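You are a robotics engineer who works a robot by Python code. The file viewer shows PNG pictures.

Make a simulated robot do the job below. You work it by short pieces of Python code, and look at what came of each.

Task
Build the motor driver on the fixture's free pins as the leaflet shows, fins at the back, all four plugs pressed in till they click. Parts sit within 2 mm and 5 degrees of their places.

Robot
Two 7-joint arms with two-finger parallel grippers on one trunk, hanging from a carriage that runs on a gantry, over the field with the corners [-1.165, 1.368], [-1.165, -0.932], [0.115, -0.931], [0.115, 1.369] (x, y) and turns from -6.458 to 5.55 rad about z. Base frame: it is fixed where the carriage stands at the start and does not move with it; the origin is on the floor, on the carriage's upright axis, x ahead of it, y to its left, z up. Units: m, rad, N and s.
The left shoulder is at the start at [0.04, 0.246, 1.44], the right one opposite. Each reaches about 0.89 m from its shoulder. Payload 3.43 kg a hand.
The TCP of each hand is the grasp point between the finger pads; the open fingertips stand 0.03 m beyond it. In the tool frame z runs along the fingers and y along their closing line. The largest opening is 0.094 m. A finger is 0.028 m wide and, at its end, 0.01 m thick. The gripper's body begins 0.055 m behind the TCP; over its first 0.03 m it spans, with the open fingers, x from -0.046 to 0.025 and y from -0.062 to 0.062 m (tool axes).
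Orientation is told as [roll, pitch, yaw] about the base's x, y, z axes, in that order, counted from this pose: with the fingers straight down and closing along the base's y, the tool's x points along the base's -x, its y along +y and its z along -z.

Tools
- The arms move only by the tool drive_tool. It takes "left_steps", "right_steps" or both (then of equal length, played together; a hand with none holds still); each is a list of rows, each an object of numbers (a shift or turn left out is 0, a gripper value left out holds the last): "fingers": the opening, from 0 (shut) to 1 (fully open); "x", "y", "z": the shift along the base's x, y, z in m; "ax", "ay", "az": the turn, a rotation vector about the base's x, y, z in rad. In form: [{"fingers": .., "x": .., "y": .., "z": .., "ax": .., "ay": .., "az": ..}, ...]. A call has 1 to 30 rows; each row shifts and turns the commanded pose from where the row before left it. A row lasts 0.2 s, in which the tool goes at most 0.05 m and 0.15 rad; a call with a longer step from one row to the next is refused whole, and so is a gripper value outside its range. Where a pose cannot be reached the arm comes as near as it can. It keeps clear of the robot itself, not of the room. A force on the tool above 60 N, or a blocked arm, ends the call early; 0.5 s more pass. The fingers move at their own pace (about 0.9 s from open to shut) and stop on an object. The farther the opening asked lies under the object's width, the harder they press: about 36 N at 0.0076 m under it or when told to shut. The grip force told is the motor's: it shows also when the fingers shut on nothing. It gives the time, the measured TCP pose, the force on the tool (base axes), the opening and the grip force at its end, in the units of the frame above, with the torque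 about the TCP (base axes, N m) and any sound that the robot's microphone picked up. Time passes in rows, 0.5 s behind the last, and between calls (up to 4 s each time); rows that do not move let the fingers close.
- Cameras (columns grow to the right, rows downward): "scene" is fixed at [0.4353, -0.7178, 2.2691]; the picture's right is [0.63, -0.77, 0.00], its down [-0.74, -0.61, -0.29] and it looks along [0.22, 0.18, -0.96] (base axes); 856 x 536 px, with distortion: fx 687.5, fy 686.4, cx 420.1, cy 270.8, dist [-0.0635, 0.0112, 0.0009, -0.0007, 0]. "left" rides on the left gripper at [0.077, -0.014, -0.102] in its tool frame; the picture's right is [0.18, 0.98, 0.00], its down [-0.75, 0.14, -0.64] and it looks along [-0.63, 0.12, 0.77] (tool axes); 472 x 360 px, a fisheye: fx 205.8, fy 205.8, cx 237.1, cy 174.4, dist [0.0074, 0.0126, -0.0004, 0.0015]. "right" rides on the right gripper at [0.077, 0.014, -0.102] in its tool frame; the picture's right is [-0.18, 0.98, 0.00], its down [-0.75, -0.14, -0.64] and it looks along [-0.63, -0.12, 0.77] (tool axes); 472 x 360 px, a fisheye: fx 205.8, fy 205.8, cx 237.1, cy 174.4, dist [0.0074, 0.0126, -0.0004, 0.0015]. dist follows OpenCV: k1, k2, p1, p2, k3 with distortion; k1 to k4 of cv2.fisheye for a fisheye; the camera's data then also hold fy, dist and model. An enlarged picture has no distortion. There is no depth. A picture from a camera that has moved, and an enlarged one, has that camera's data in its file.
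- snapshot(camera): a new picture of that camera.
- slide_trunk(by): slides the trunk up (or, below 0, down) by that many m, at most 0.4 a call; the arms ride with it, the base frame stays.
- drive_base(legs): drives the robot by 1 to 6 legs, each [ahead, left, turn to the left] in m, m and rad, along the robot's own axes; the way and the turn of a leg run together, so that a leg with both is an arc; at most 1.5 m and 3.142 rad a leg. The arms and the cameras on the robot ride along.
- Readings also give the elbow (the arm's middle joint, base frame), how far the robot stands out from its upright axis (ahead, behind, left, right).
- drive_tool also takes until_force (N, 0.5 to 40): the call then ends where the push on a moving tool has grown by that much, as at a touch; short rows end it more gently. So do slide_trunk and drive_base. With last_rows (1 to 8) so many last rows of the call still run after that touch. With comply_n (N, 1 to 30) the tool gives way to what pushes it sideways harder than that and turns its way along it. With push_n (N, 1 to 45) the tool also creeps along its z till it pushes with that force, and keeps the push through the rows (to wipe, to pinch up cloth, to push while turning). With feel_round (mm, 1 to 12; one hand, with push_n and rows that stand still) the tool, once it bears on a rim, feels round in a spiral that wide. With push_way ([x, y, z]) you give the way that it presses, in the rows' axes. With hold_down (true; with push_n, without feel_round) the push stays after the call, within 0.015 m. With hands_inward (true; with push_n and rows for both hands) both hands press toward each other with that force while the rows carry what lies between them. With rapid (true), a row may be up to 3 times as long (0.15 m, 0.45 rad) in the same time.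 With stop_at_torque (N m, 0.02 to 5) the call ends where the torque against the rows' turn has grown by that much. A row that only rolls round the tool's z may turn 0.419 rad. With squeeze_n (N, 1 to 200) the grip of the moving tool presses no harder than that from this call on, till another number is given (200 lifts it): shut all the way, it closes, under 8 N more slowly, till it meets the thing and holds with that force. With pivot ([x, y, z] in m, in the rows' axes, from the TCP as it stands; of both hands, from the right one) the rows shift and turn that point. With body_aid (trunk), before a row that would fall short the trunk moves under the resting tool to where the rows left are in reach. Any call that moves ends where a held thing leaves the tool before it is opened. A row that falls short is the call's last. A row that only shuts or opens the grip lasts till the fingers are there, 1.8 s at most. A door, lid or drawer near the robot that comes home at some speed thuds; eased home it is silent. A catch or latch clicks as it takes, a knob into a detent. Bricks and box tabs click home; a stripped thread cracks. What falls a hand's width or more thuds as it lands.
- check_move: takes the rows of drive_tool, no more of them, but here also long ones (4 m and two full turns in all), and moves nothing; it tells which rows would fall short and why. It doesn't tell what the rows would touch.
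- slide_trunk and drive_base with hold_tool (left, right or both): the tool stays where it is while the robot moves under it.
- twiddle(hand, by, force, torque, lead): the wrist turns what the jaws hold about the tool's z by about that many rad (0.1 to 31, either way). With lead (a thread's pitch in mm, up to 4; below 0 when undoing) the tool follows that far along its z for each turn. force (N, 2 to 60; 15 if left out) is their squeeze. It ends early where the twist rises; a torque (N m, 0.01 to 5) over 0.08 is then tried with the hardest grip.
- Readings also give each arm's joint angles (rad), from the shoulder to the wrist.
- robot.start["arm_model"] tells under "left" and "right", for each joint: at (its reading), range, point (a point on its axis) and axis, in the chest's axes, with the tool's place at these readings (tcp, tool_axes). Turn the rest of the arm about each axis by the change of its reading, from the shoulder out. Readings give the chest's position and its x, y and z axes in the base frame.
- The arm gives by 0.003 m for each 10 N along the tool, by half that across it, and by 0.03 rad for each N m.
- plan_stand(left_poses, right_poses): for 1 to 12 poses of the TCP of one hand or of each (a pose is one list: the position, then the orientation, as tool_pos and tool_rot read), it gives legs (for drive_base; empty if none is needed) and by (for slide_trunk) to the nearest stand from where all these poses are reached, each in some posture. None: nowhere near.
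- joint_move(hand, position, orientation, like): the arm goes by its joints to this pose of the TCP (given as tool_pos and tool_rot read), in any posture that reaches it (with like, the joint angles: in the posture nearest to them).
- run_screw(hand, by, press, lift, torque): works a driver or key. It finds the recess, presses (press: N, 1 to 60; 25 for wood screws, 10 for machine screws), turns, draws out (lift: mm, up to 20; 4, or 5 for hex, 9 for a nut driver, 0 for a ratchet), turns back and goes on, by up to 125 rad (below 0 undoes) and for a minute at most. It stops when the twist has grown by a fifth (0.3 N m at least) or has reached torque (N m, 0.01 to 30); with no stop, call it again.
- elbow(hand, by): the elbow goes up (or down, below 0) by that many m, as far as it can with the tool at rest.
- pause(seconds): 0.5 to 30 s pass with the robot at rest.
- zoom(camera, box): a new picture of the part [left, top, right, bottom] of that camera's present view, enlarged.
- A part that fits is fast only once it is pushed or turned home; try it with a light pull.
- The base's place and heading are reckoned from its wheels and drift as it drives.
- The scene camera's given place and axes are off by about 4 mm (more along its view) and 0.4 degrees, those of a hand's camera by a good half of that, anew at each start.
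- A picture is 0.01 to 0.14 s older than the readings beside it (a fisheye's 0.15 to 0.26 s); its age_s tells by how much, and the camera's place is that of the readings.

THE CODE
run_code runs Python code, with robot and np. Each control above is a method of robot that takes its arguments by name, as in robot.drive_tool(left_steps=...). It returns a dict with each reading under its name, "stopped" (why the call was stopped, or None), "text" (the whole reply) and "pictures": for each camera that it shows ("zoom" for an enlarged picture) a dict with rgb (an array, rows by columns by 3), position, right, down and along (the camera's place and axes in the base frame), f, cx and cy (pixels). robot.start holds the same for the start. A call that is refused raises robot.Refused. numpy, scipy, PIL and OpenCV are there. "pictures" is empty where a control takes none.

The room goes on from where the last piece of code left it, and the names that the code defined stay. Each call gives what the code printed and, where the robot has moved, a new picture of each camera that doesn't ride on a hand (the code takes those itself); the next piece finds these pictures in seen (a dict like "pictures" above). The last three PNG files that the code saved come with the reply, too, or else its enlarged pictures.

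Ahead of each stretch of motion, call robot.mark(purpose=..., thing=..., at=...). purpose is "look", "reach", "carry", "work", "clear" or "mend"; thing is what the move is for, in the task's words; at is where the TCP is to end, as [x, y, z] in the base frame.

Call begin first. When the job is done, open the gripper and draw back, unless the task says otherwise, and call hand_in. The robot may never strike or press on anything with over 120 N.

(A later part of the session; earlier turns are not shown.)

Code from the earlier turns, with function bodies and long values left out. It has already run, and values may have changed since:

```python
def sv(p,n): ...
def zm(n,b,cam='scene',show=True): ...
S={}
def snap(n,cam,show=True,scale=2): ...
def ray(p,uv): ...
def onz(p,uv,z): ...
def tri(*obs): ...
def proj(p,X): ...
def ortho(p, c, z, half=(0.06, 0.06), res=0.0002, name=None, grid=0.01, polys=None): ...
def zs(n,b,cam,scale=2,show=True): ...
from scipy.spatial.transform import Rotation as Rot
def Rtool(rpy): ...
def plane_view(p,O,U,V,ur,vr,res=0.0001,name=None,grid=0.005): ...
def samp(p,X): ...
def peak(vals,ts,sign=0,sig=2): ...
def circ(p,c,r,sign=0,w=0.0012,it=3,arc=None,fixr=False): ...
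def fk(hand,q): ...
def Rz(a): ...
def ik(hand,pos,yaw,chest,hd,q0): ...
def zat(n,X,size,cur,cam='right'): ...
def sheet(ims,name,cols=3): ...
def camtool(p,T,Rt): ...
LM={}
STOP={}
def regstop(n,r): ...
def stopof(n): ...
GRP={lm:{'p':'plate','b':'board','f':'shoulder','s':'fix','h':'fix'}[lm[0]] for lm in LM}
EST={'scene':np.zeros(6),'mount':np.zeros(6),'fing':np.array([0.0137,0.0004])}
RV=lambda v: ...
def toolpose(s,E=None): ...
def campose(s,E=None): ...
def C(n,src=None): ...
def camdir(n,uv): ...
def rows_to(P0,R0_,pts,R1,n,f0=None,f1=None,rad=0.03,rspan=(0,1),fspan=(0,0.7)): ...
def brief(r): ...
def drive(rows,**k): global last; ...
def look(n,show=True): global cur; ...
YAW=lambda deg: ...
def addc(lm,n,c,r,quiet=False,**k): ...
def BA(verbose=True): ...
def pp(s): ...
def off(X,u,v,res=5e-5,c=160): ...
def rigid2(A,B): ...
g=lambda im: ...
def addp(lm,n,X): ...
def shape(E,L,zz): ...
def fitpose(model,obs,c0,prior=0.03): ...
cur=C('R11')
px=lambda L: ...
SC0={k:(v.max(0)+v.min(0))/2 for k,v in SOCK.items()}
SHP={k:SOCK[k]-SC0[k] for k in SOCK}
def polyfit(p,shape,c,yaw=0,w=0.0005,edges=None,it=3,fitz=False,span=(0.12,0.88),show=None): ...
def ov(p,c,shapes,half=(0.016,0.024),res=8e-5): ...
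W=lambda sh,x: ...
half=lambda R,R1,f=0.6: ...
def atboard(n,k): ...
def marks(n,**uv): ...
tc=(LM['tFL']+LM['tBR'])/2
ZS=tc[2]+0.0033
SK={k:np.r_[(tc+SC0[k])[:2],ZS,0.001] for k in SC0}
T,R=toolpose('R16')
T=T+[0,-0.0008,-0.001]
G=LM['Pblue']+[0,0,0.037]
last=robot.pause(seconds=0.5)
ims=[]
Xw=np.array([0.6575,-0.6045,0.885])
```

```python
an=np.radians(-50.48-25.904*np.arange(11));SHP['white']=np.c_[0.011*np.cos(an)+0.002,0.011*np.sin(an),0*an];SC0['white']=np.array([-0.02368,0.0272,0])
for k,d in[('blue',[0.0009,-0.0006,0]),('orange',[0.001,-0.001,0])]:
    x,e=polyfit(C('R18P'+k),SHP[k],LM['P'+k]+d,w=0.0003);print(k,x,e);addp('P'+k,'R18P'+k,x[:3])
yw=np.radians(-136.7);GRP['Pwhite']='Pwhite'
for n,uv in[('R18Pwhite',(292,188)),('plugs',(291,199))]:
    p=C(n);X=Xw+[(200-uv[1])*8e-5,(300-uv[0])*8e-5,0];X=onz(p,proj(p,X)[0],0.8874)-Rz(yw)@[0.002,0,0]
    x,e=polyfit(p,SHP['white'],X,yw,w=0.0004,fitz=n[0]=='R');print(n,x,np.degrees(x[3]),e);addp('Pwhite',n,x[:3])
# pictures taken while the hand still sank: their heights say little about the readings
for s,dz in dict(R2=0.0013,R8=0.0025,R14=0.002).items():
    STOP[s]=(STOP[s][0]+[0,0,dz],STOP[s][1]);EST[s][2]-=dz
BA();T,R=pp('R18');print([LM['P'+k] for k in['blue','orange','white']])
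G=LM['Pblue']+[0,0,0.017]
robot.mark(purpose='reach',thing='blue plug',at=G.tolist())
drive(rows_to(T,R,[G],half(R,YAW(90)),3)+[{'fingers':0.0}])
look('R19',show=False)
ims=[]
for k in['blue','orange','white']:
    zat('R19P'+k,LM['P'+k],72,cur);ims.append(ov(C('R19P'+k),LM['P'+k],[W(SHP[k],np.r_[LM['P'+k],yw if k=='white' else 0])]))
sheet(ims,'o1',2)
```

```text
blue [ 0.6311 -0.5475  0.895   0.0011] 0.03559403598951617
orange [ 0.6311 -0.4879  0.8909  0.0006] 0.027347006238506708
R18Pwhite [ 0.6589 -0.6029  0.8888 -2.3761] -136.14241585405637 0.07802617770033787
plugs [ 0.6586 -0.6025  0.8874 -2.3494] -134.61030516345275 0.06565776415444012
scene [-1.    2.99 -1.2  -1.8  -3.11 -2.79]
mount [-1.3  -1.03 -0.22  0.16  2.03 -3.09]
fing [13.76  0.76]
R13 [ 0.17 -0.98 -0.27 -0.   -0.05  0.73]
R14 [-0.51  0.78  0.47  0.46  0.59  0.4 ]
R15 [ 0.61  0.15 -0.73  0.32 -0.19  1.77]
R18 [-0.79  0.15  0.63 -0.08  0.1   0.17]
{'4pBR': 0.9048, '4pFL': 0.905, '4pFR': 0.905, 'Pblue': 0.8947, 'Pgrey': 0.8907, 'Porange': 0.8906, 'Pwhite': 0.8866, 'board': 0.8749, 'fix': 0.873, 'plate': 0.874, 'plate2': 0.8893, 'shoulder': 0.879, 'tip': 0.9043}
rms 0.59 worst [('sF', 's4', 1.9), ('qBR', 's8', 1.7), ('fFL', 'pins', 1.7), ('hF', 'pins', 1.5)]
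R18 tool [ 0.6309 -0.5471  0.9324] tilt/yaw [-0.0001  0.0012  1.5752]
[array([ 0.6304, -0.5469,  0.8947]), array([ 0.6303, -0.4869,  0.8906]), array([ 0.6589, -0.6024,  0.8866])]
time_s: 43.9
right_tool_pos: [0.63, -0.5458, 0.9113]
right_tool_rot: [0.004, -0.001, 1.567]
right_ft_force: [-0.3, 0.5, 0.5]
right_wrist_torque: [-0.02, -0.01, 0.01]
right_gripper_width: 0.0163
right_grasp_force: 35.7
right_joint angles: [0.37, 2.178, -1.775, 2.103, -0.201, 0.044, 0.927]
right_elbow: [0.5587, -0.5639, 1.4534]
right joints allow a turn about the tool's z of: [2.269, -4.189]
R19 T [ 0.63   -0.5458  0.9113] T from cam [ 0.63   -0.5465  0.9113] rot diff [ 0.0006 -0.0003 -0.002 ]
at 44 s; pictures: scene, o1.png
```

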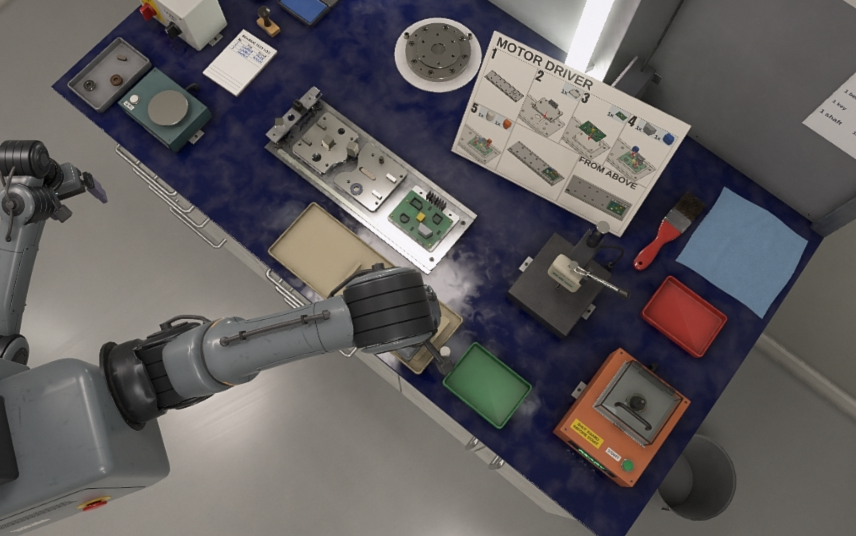

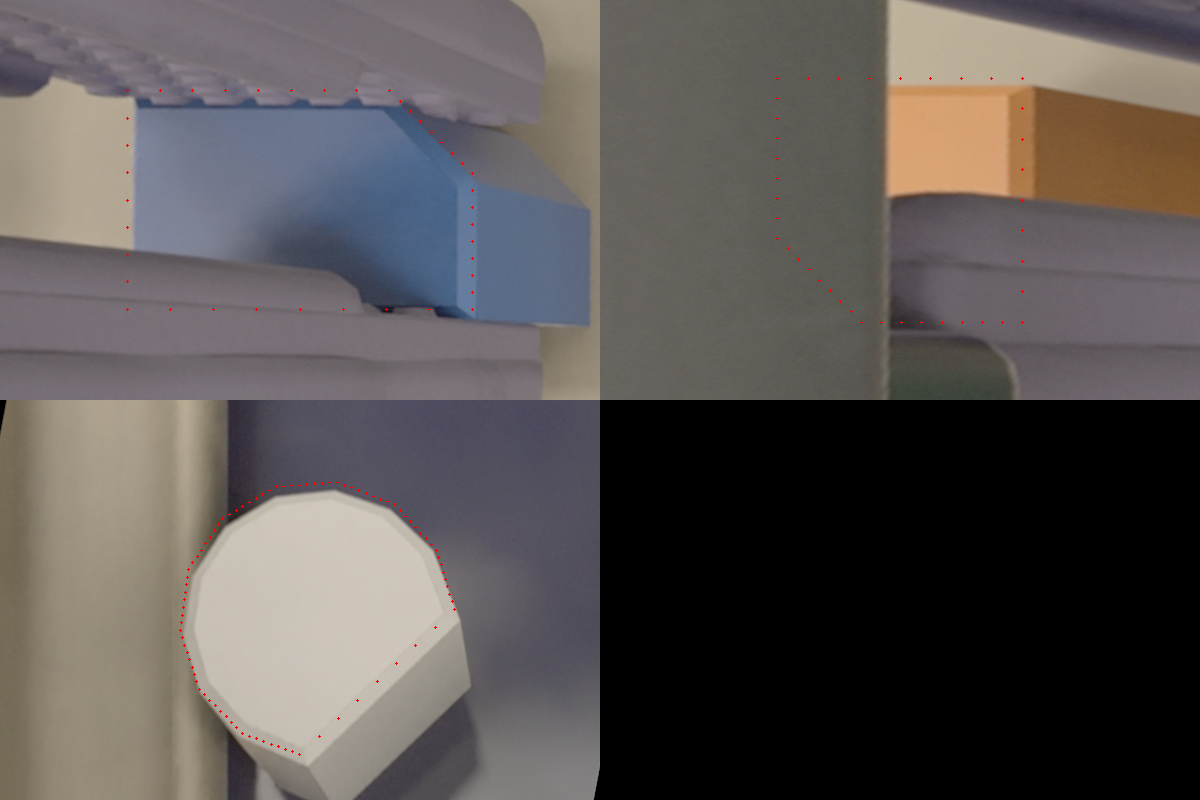

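```python
addp('Pblue','R19Pblue',LM['Pblue']+[-0.00065,-0.00045,0]);addp('Porange','R19Porange',LM['Porange']+[-0.00065,-0.001,0])
x,e=polyfit(C('R19Pwhite'),SHP['white'],LM['Pwhite']+[-0.0007,-0.0003,0],yw,w=0.0003);print(x,np.degrees(x[3]),e);addp('Pwhite','R19Pwhite',x[:3])
BA(False);T,R=pp('R19');PIN=R.T@(LM['Pblue']-T);RIN=R.T;print(PIN)
def sockets(n,ks):
    global ZS,tc
    tc=(LM['tFL']+LM['tBR'])/2;ZS=tc[2]+0.0033
    for k in ks:
        c=np.r_[(tc+SC0[k])[:2],ZS];x,e=polyfit(C(n),SHP[k],c,w=0.0006);x0,_=polyfit(C('s12'),SHP[k],c,w=0.0006)
        SK[k]=np.r_[c+x[:3]-x0[:3],0.001];print(k,SK[k],'moved',(x-x0)*1000)
sockets('s17',['blue','orange','white'])
H=np.r_[SK['blue'][:2],ZS+0.032]-R@PIN;print(H)
robot.mark(purpose='carry',thing='blue plug to its socket',at=[float(H[0]),float(H[1]),0.946])
drive(rows_to(T,R,[[T[0],T[1],0.978],[H[0],H[1],0.988],H],R,13,rad=0.035)+[{}])
look('R20')
atboard('R20','blue')
```

```text
[ 0.6582 -0.6026  0.8866 -2.3917] -137.0360351368929 0.06596406750498766
R19 tool [ 0.6305 -0.546   0.9118] tilt/yaw [0.0023 0.0042 1.5682]
[0.0009 0.0001 0.0172]
blue [ 0.8661 -0.3599  0.9076  0.001 ] moved [ 0.1092  0.4567  0.     -1.7503]
orange [ 0.8661 -0.414   0.9076  0.001 ] moved [0.0683 0.4676 0.     4.3687]
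white [ 0.8223 -0.3601  0.9076  0.001 ] moved [ 0.0532  0.2825  0.     -3.1539]
[ 0.8663 -0.359   0.9568]
time_s: 47.1
right_tool_pos: [0.8664, -0.3594, 0.9572]
right_tool_rot: [0.002, -0.001, 1.567]
right_ft_force: [0.4, 0.5, -0.5]
right_wrist_torque: [0.02, -0.01, 0.0]
right_gripper_width: 0.0163
right_grasp_force: 36.1
right_joint angles: [-0.241, 1.855, -0.461, 1.428, -0.897, 0.37, 1.007]
right_elbow: [0.6464, -0.4833, 1.3731]
right joints allow a turn about the tool's z of: [2.094, -5.061]
R20 T [ 0.8664 -0.3594  0.9572] T from cam [ 0.8651 -0.3605  0.9571] rot diff [-0.0008 -0.0001 -0.0012]
at 47 s; pictures: scene, R20.png, o1.png, o2.png
```

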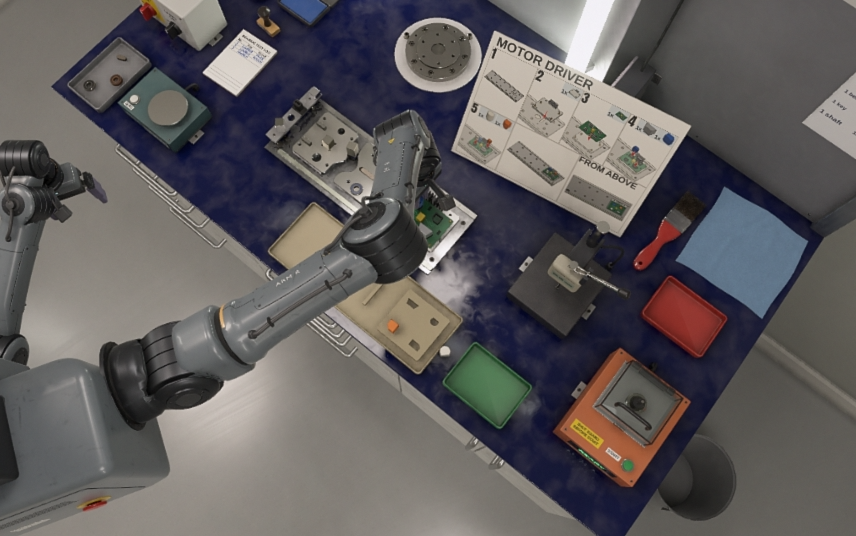

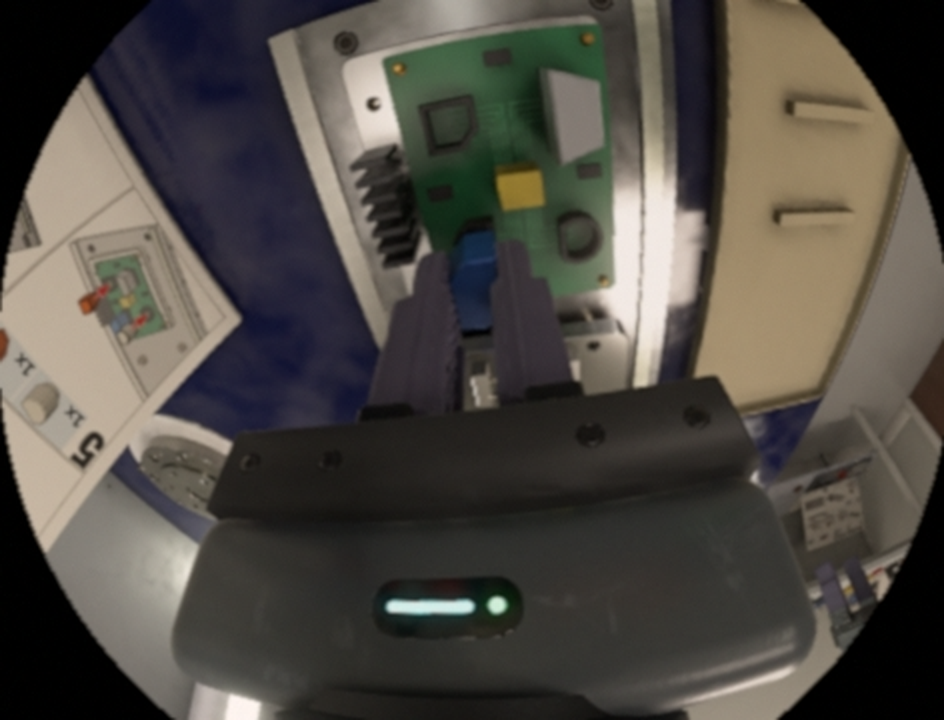

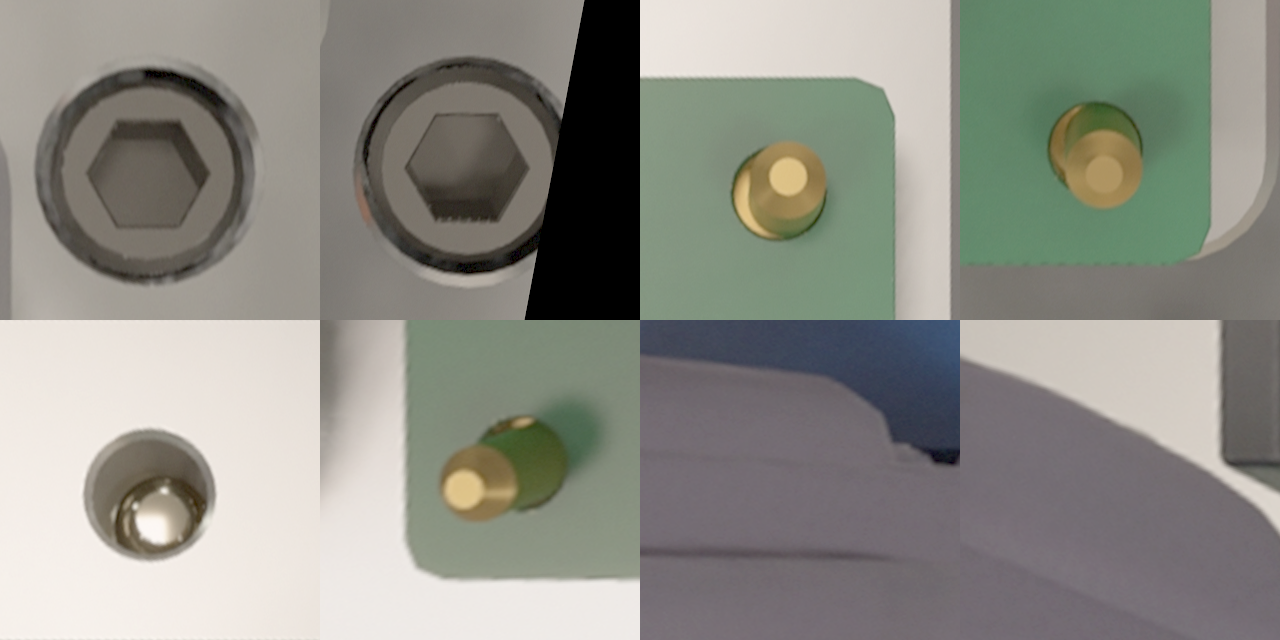

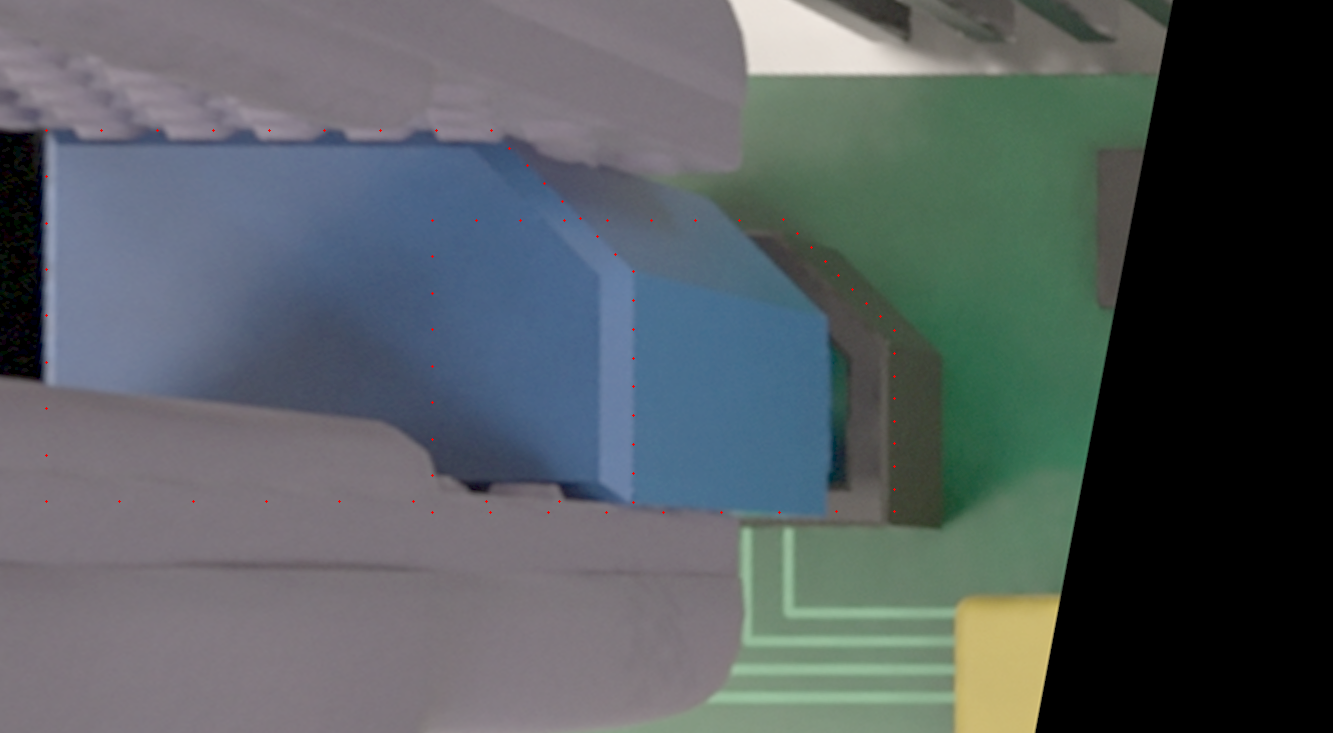

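```python
marks('R20',sB=(150,171),tBR=(148,176),tFR=(144,174),qBR=(149,174),tFL=(143,169))
T,R=toolpose('R20');X=T+R@PIN+R@RIN@[0,0,-0.028];d=SK['blue'][:3]+[-0.00065,0.00033,0]-X;print(d)
robot.mark(purpose='work',thing='blue plug into its socket',at=[float(T[0]+d[0]),float(T[1]+d[1]),0.946])
drive([{'x':float(d[0]),'y':float(d[1]),'z':-0.0015},{'z':-0.0015},{}])
look('R21',show=False)
atboard('R21','blue')
T,R=toolpose('R21');X=T+R@PIN+R@RIN@[0,0,-0.028];print(SK['blue'][:3]-X)
```

```text
[-0.0002  0.0013 -0.0044]
time_s: 47.8
right_tool_pos: [0.8673, -0.3581, 0.9544]
right_tool_rot: [0.004, 0.001, 1.567]
right_ft_force: [-0.9, 0.0, 1.1]
right_wrist_torque: [0.04, -0.01, 0.02]
right_gripper_width: 0.0163
right_grasp_force: 36.1
right_joint angles: [-0.26, 1.848, -0.438, 1.422, -0.902, 0.365, 1.005]
right_elbow: [0.6452, -0.4809, 1.3723]
right joints allow a turn about the tool's z of: [2.094, -5.061]
R21 T [ 0.8673 -0.3581  0.9544] T from cam [ 0.8638 -0.3581  0.954 ] rot diff [-0.0033  0.0013 -0.0019]
[ 0.0007 -0.0009 -0.0014]
at 48 s; pictures: scene, o1.png, o2.png
```

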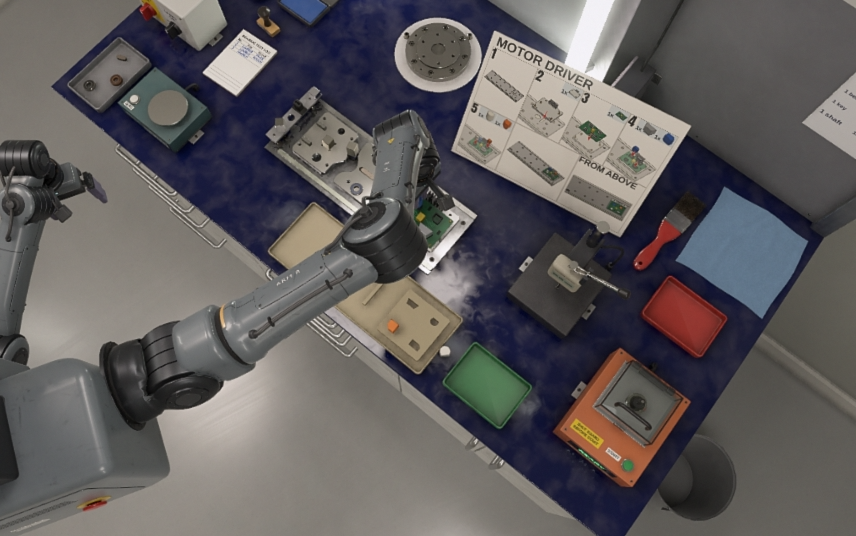

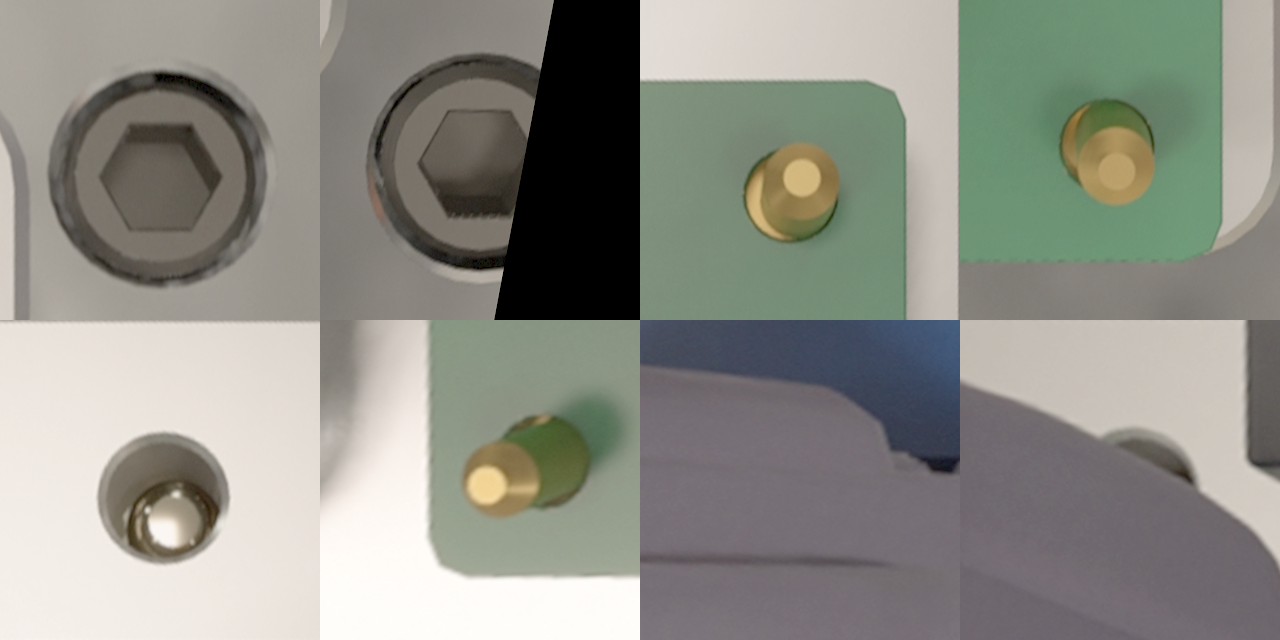

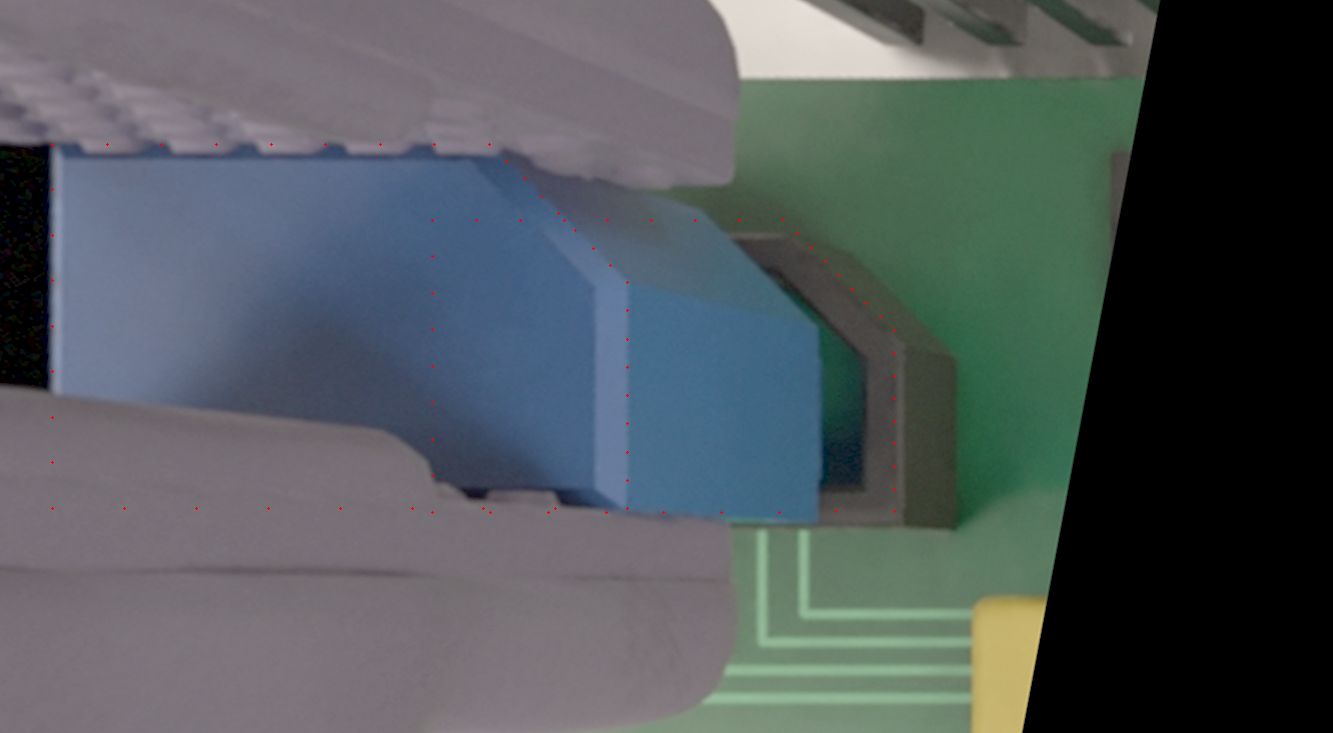

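```python
marks('R21',sB=(163,175),tBR=(161,178),tFR=(157,171),qBR=(163,178),tFL=(165,165))
BA(False)
T0,R0_=pp('R19');PIN=R0_.T@(LM['Pblue']-T0);RIN=R0_.T;print(PIN)
sockets('s17',['blue','orange','white'])
for n in['R20','R21']:
    T,R=pp(n);X=T+R@PIN;Rp=R@RIN;print(SK['blue'][:3]-X-Rp@[0,0,-0.028],Rot.from_matrix(Rp).as_rotvec())
ov(C('R21plug'),SK['blue'][:3],[W(SHP['blue'],SK['blue']),X+SHP['blue']@Rp.T,X+(SHP['blue']-[0,0,0.021])@Rp.T],half=(0.022,0.04),res=6e-5).save('o2.png')
```

```text
R19 tool [ 0.6305 -0.546   0.9118] tilt/yaw [0.0023 0.0042 1.5681]
[0.0009 0.0001 0.0172]
blue [ 0.866  -0.3599  0.9076  0.001 ] moved [ 0.1093  0.4564  0.     -1.702 ]
orange [ 0.866  -0.414   0.9076  0.001 ] moved [0.0655 0.4553 0.     2.9282]
white [ 0.8222 -0.3601  0.9076  0.001 ] moved [ 0.0535  0.279   0.     -3.4572]
R20 tool [ 0.8663 -0.3606  0.957 ] tilt/yaw [0.0013 0.0041 1.5698]
[-0.0001  0.0016 -0.0042] [-0.001  -0.0001  0.0017]
R21 tool [ 0.8661 -0.3581  0.9547] tilt/yaw [0.0012 0.0053 1.5703]
[ 0.0002 -0.0009 -0.0019] [-0.0011  0.0011  0.0022]
at 48 s; pictures: o2.png
```

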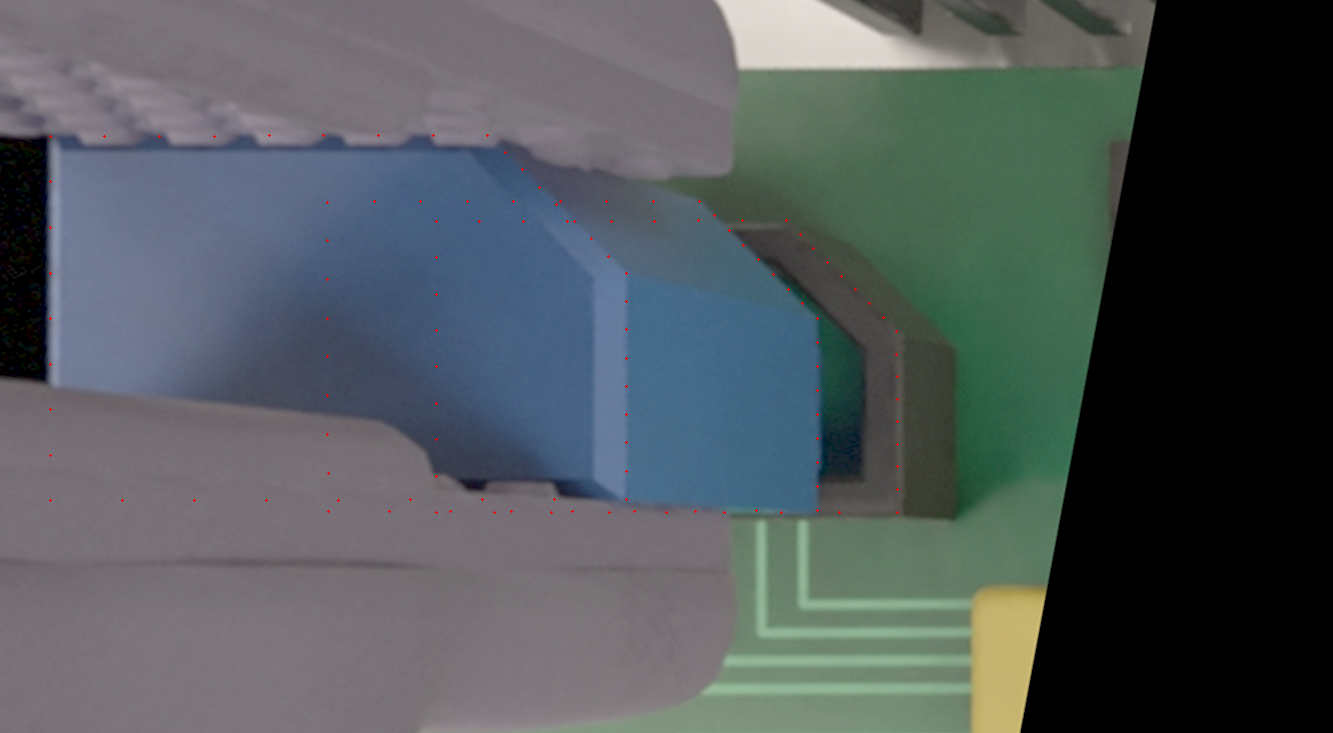

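```python
drive([{'y':-0.001,'z':-0.0005},{'z':-0.001}]+[{'z':-0.0015}]*6,until_force=5)
look('R22',show=False)
atboard('R22','blue')
T,R=toolpose('R22');X=T+R@PIN+R@RIN@[0,0,-0.028];print(SK['blue'][:3]-X)
```

```text
time_s: 49.2
right_tool_pos: [0.8666, -0.3602, 0.9527]
right_tool_rot: [0.004, 0.001, 1.567]
right_ft_force: [1.1, -0.8, -0.5]
right_wrist_torque: [-0.01, -0.02, 0.02]
right_gripper_width: 0.0163
right_grasp_force: 35.7
right_joint angles: [-0.258, 1.845, -0.44, 1.421, -0.901, 0.363, 1.004]
right_elbow: [0.6459, -0.4796, 1.3696]
right joints allow a turn about the tool's z of: [2.094, -5.061]
stopped in row 4 (right hand): the force on the tool changed by as much as was asked; the commanded pose now lies on the row's line, as far along as the tool got
R22 T [ 0.8666 -0.3602  0.9527] T from cam [ 0.8648 -0.3591  0.9527] rot diff [-0.0015  0.0014 -0.0029]
[0.0004 0.0008 0.0001]
at 49 s; pictures: scene, o1.png, o2.png
```

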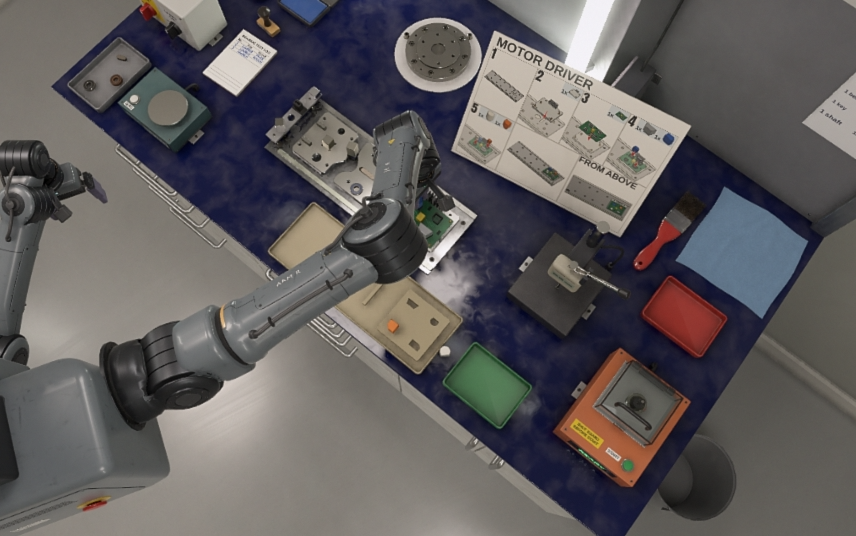

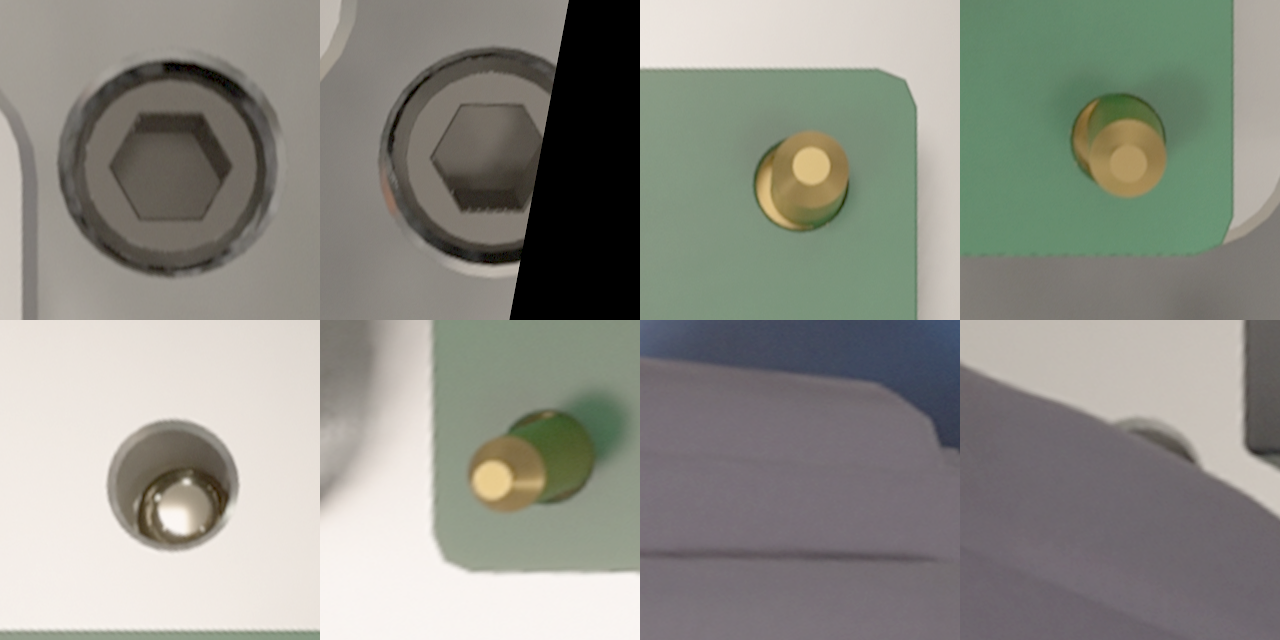

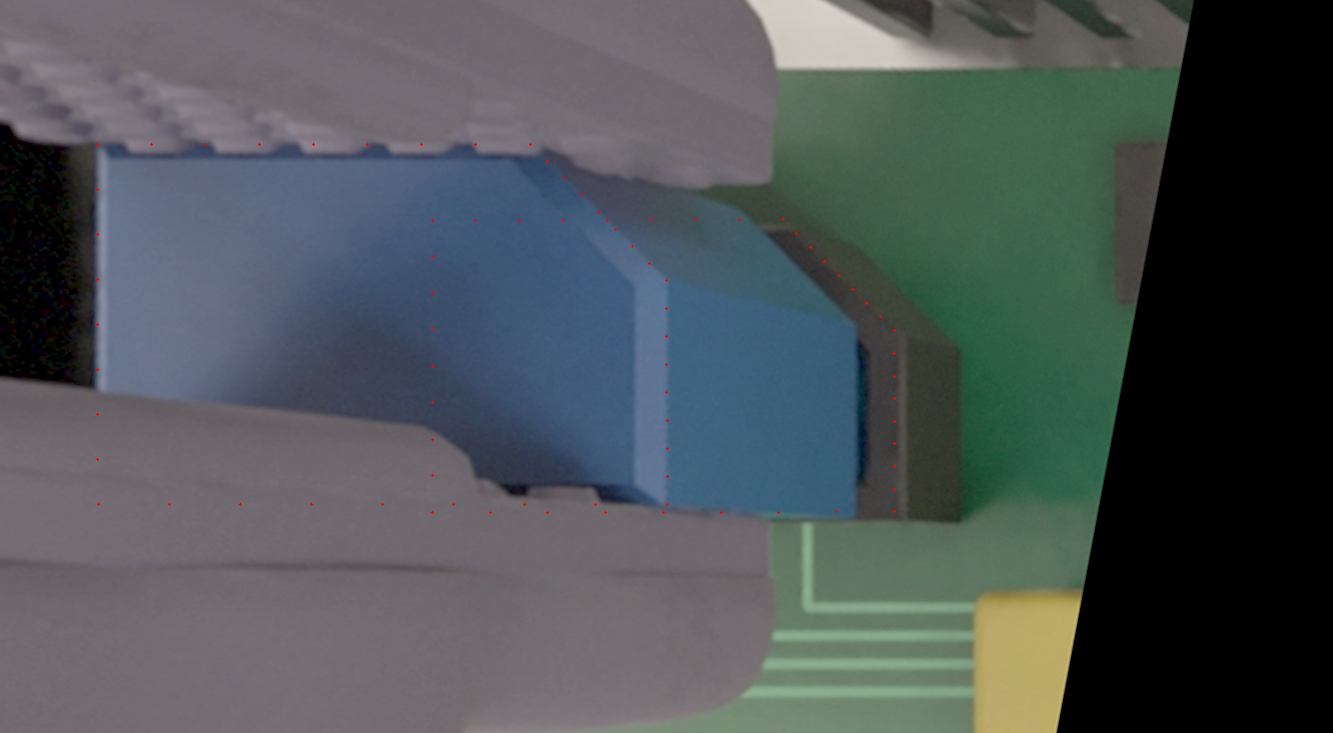

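```python
drive([{'z':-0.0015}]*11,until_force=20)
look('R23',show=False)
atboard('R23','blue')
T,R=toolpose('R23');X=T+R@PIN+R@RIN@[0,0,-0.028];print(SK['blue'][:3]-X)
```

```text
time_s: 52.0
right_tool_pos: [0.8664, -0.3588, 0.9466]
right_tool_rot: [0.004, -0.002, 1.57]
right_ft_force: [-1.1, -0.4, 2.7]
right_wrist_torque: [0.06, 0.0, 0.01]
right_gripper_width: 0.0163
right_grasp_force: 36.3
right_joint angles: [-0.272, 1.829, -0.426, 1.414, -0.902, 0.353, 0.997]
right_elbow: [0.6479, -0.4868, 1.3645]
right joints allow a turn about the tool's z of: [2.094, -4.887]
heard: snap
stopped in row 11 (right hand): the force on the tool changed by as much as was asked; the commanded pose now lies on the row's line, as far along as the tool got
R23 T [ 0.8664 -0.3588  0.9466] T from cam [ 0.8651 -0.3591  0.9472] rot diff [-0.0002  0.0015  0.0011]
[ 0.0004 -0.      0.0059]
at 52 s; pictures: scene, o1.png, o2.png
```

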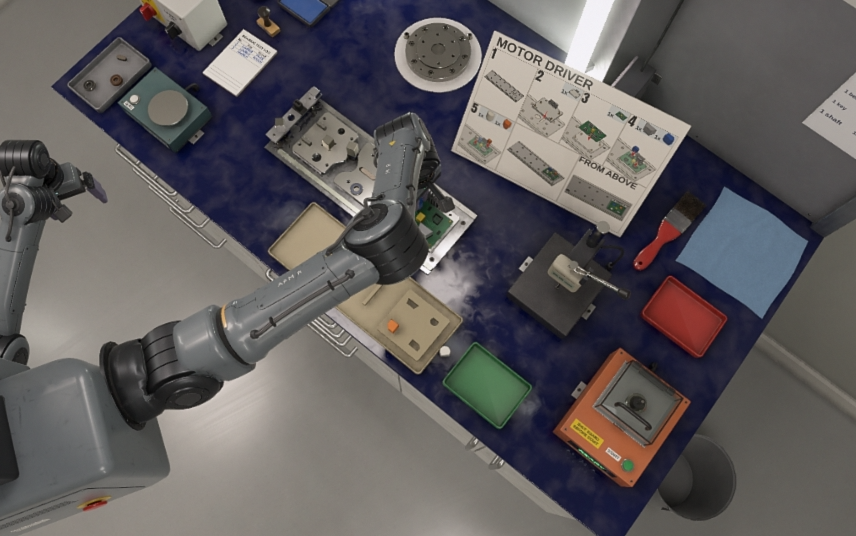

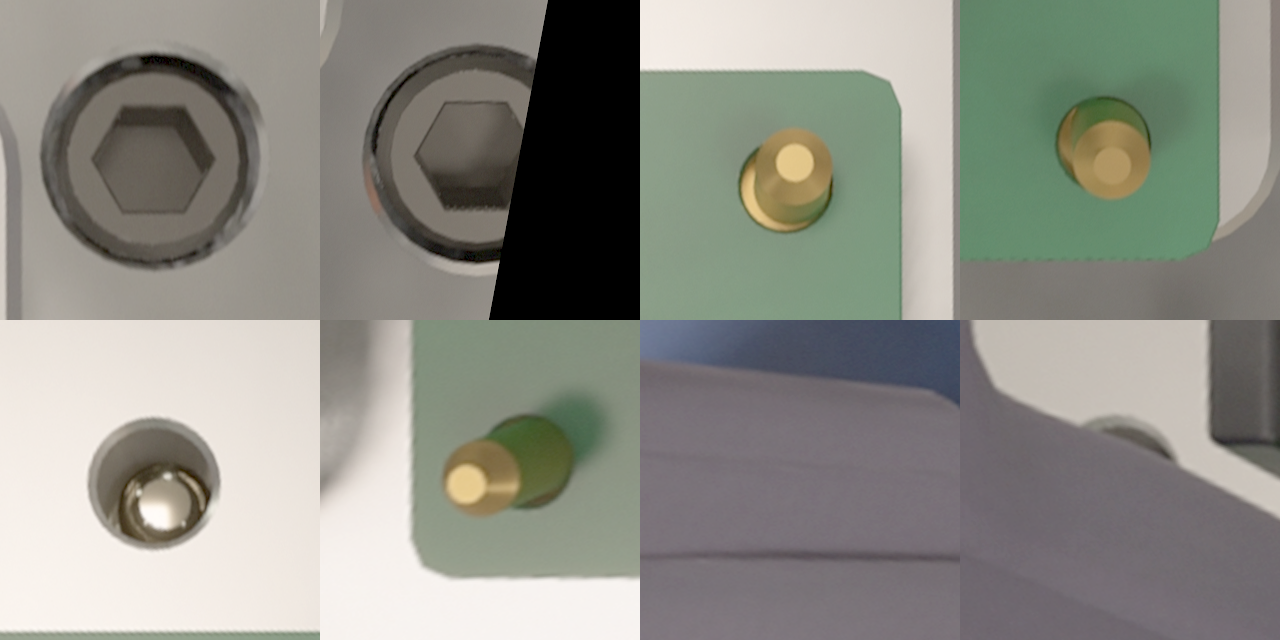

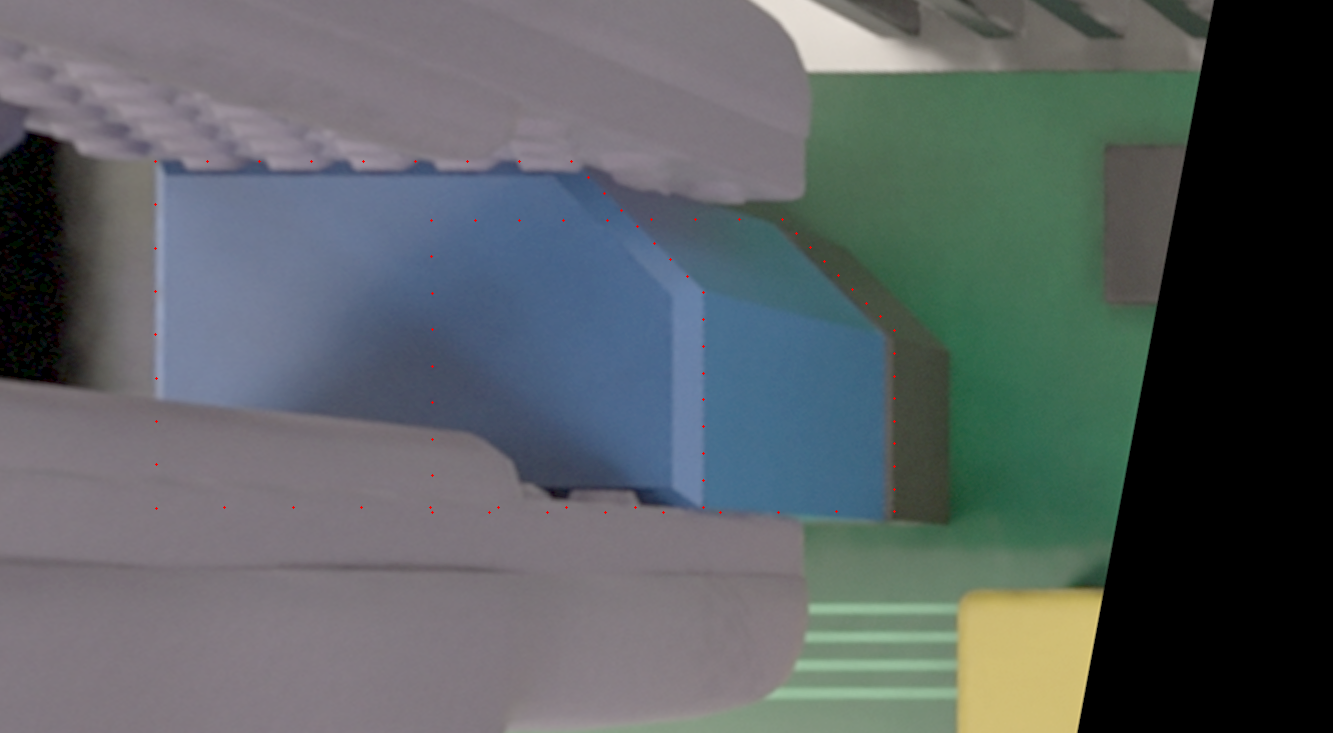

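```python
del STOP['R22']
marks('R23',sB=(155,156),tBR=(154,161),tFR=(152,167),qBR=(154,163),tFL=(146,163))
cur=C('R23');Xr=np.array([0.735,-0.42,0.87]);zat('R23rim',Xr,60,cur)
ims=[]
for z in(0.868,0.872,0.876):
    ims+= [g(ortho(C('R23rim'),Xr,z,(0.012,0.02),res=0.0001)),g(ortho(C('board'),[0.735,-0.39],z,(0.012,0.02),res=0.0001))]
sheet(ims,'o1',2)
```

```text
at 52 s; pictures: o1.png
```

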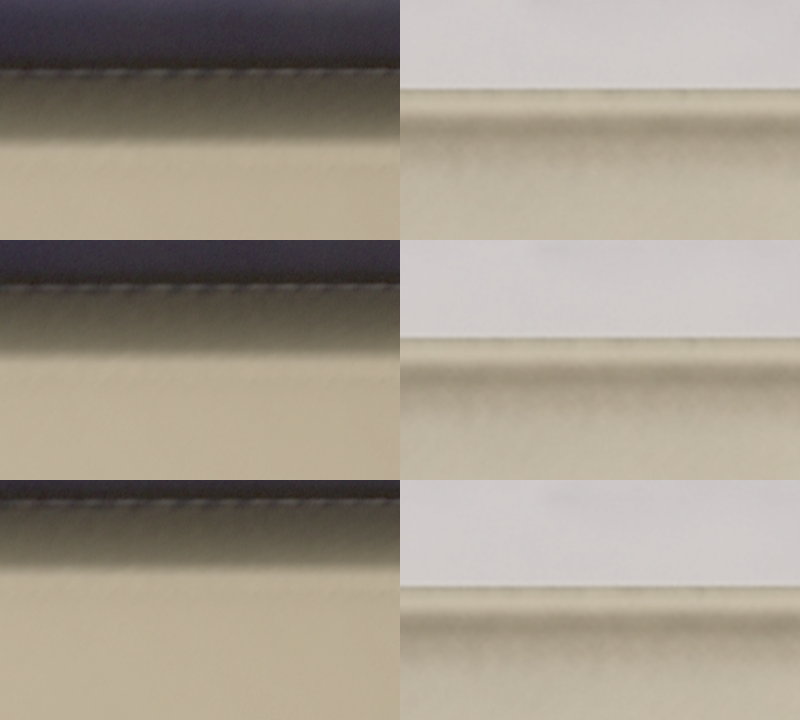

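```python
T,R=toolpose('R23');T=T+[0,0,-0.0007]
G=LM['Pwhite']+[0,0,0.039]
robot.mark(purpose='clear',thing='blue plug',at=[float(T[0]),float(T[1]),0.975])
drive([{'fingers':0.028/0.094}])
robot.mark(purpose='reach',thing='white plug',at=(LM['Pwhite']+[0,0,0.021]).tolist())
drive(rows_to(T,R,[[T[0],T[1],0.992],[G[0],G[1],0.97],G],YAW(133.2),13,rad=0.03,rspan=(0.1,0.9))+[{}])
look('R24')
zm('s24',[385,180,480,270])
ims=[]
for k in['white','orange']:
    zat('R24P'+k,LM['P'+k],64,cur);ims.append(ov(C('R24P'+k),LM['P'+k],[W(SHP[k],np.r_[LM['P'+k],yw if k=='white' else 0])],half=(0.024,0.024)))
sheet(ims,'o1',2)
```

```text
time_s: 52.8
right_tool_pos: [0.8659, -0.3591, 0.9454]
right_tool_rot: [0.002, -0.002, 1.57]
right_ft_force: [0.1, 0.1, -0.2]
right_mean force: [-0.32, -0.29, 1.05]
right_wrist_torque: [0.0, -0.01, 0.02]
right_gripper_width: 0.0283
right_grasp_force: 0.1
right_joint angles: [-0.276, 1.827, -0.422, 1.41, -0.902, 0.351, 0.995]
right_elbow: [0.6479, -0.4868, 1.3645]
right joints allow a turn about the tool's z of: [2.094, -4.887]
time_s: 55.8
right_tool_pos: [0.6591, -0.6011, 0.9252]
right_tool_rot: [-0.006, 0.001, 2.326]
right_ft_force: [-0.4, -0.2, 0.5]
right_wrist_torque: [-0.04, -0.03, -0.01]
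right_gripper_width: 0.0283
right_grasp_force: 0.2
right_joint angles: [0.26, 2.183, -1.822, 1.955, -0.049, 0.202, 0.141]
right_elbow: [0.5649, -0.5476, 1.4642]
right joints allow a turn about the tool's z of: [3.142, -3.316]
R24 T [ 0.6591 -0.6011  0.9252] T from cam [ 0.6582 -0.6028  0.927 ] rot diff [ 0.003  -0.0012  0.0012]
at 56 s; pictures: scene, R24.png, s24.png, o1.png
```

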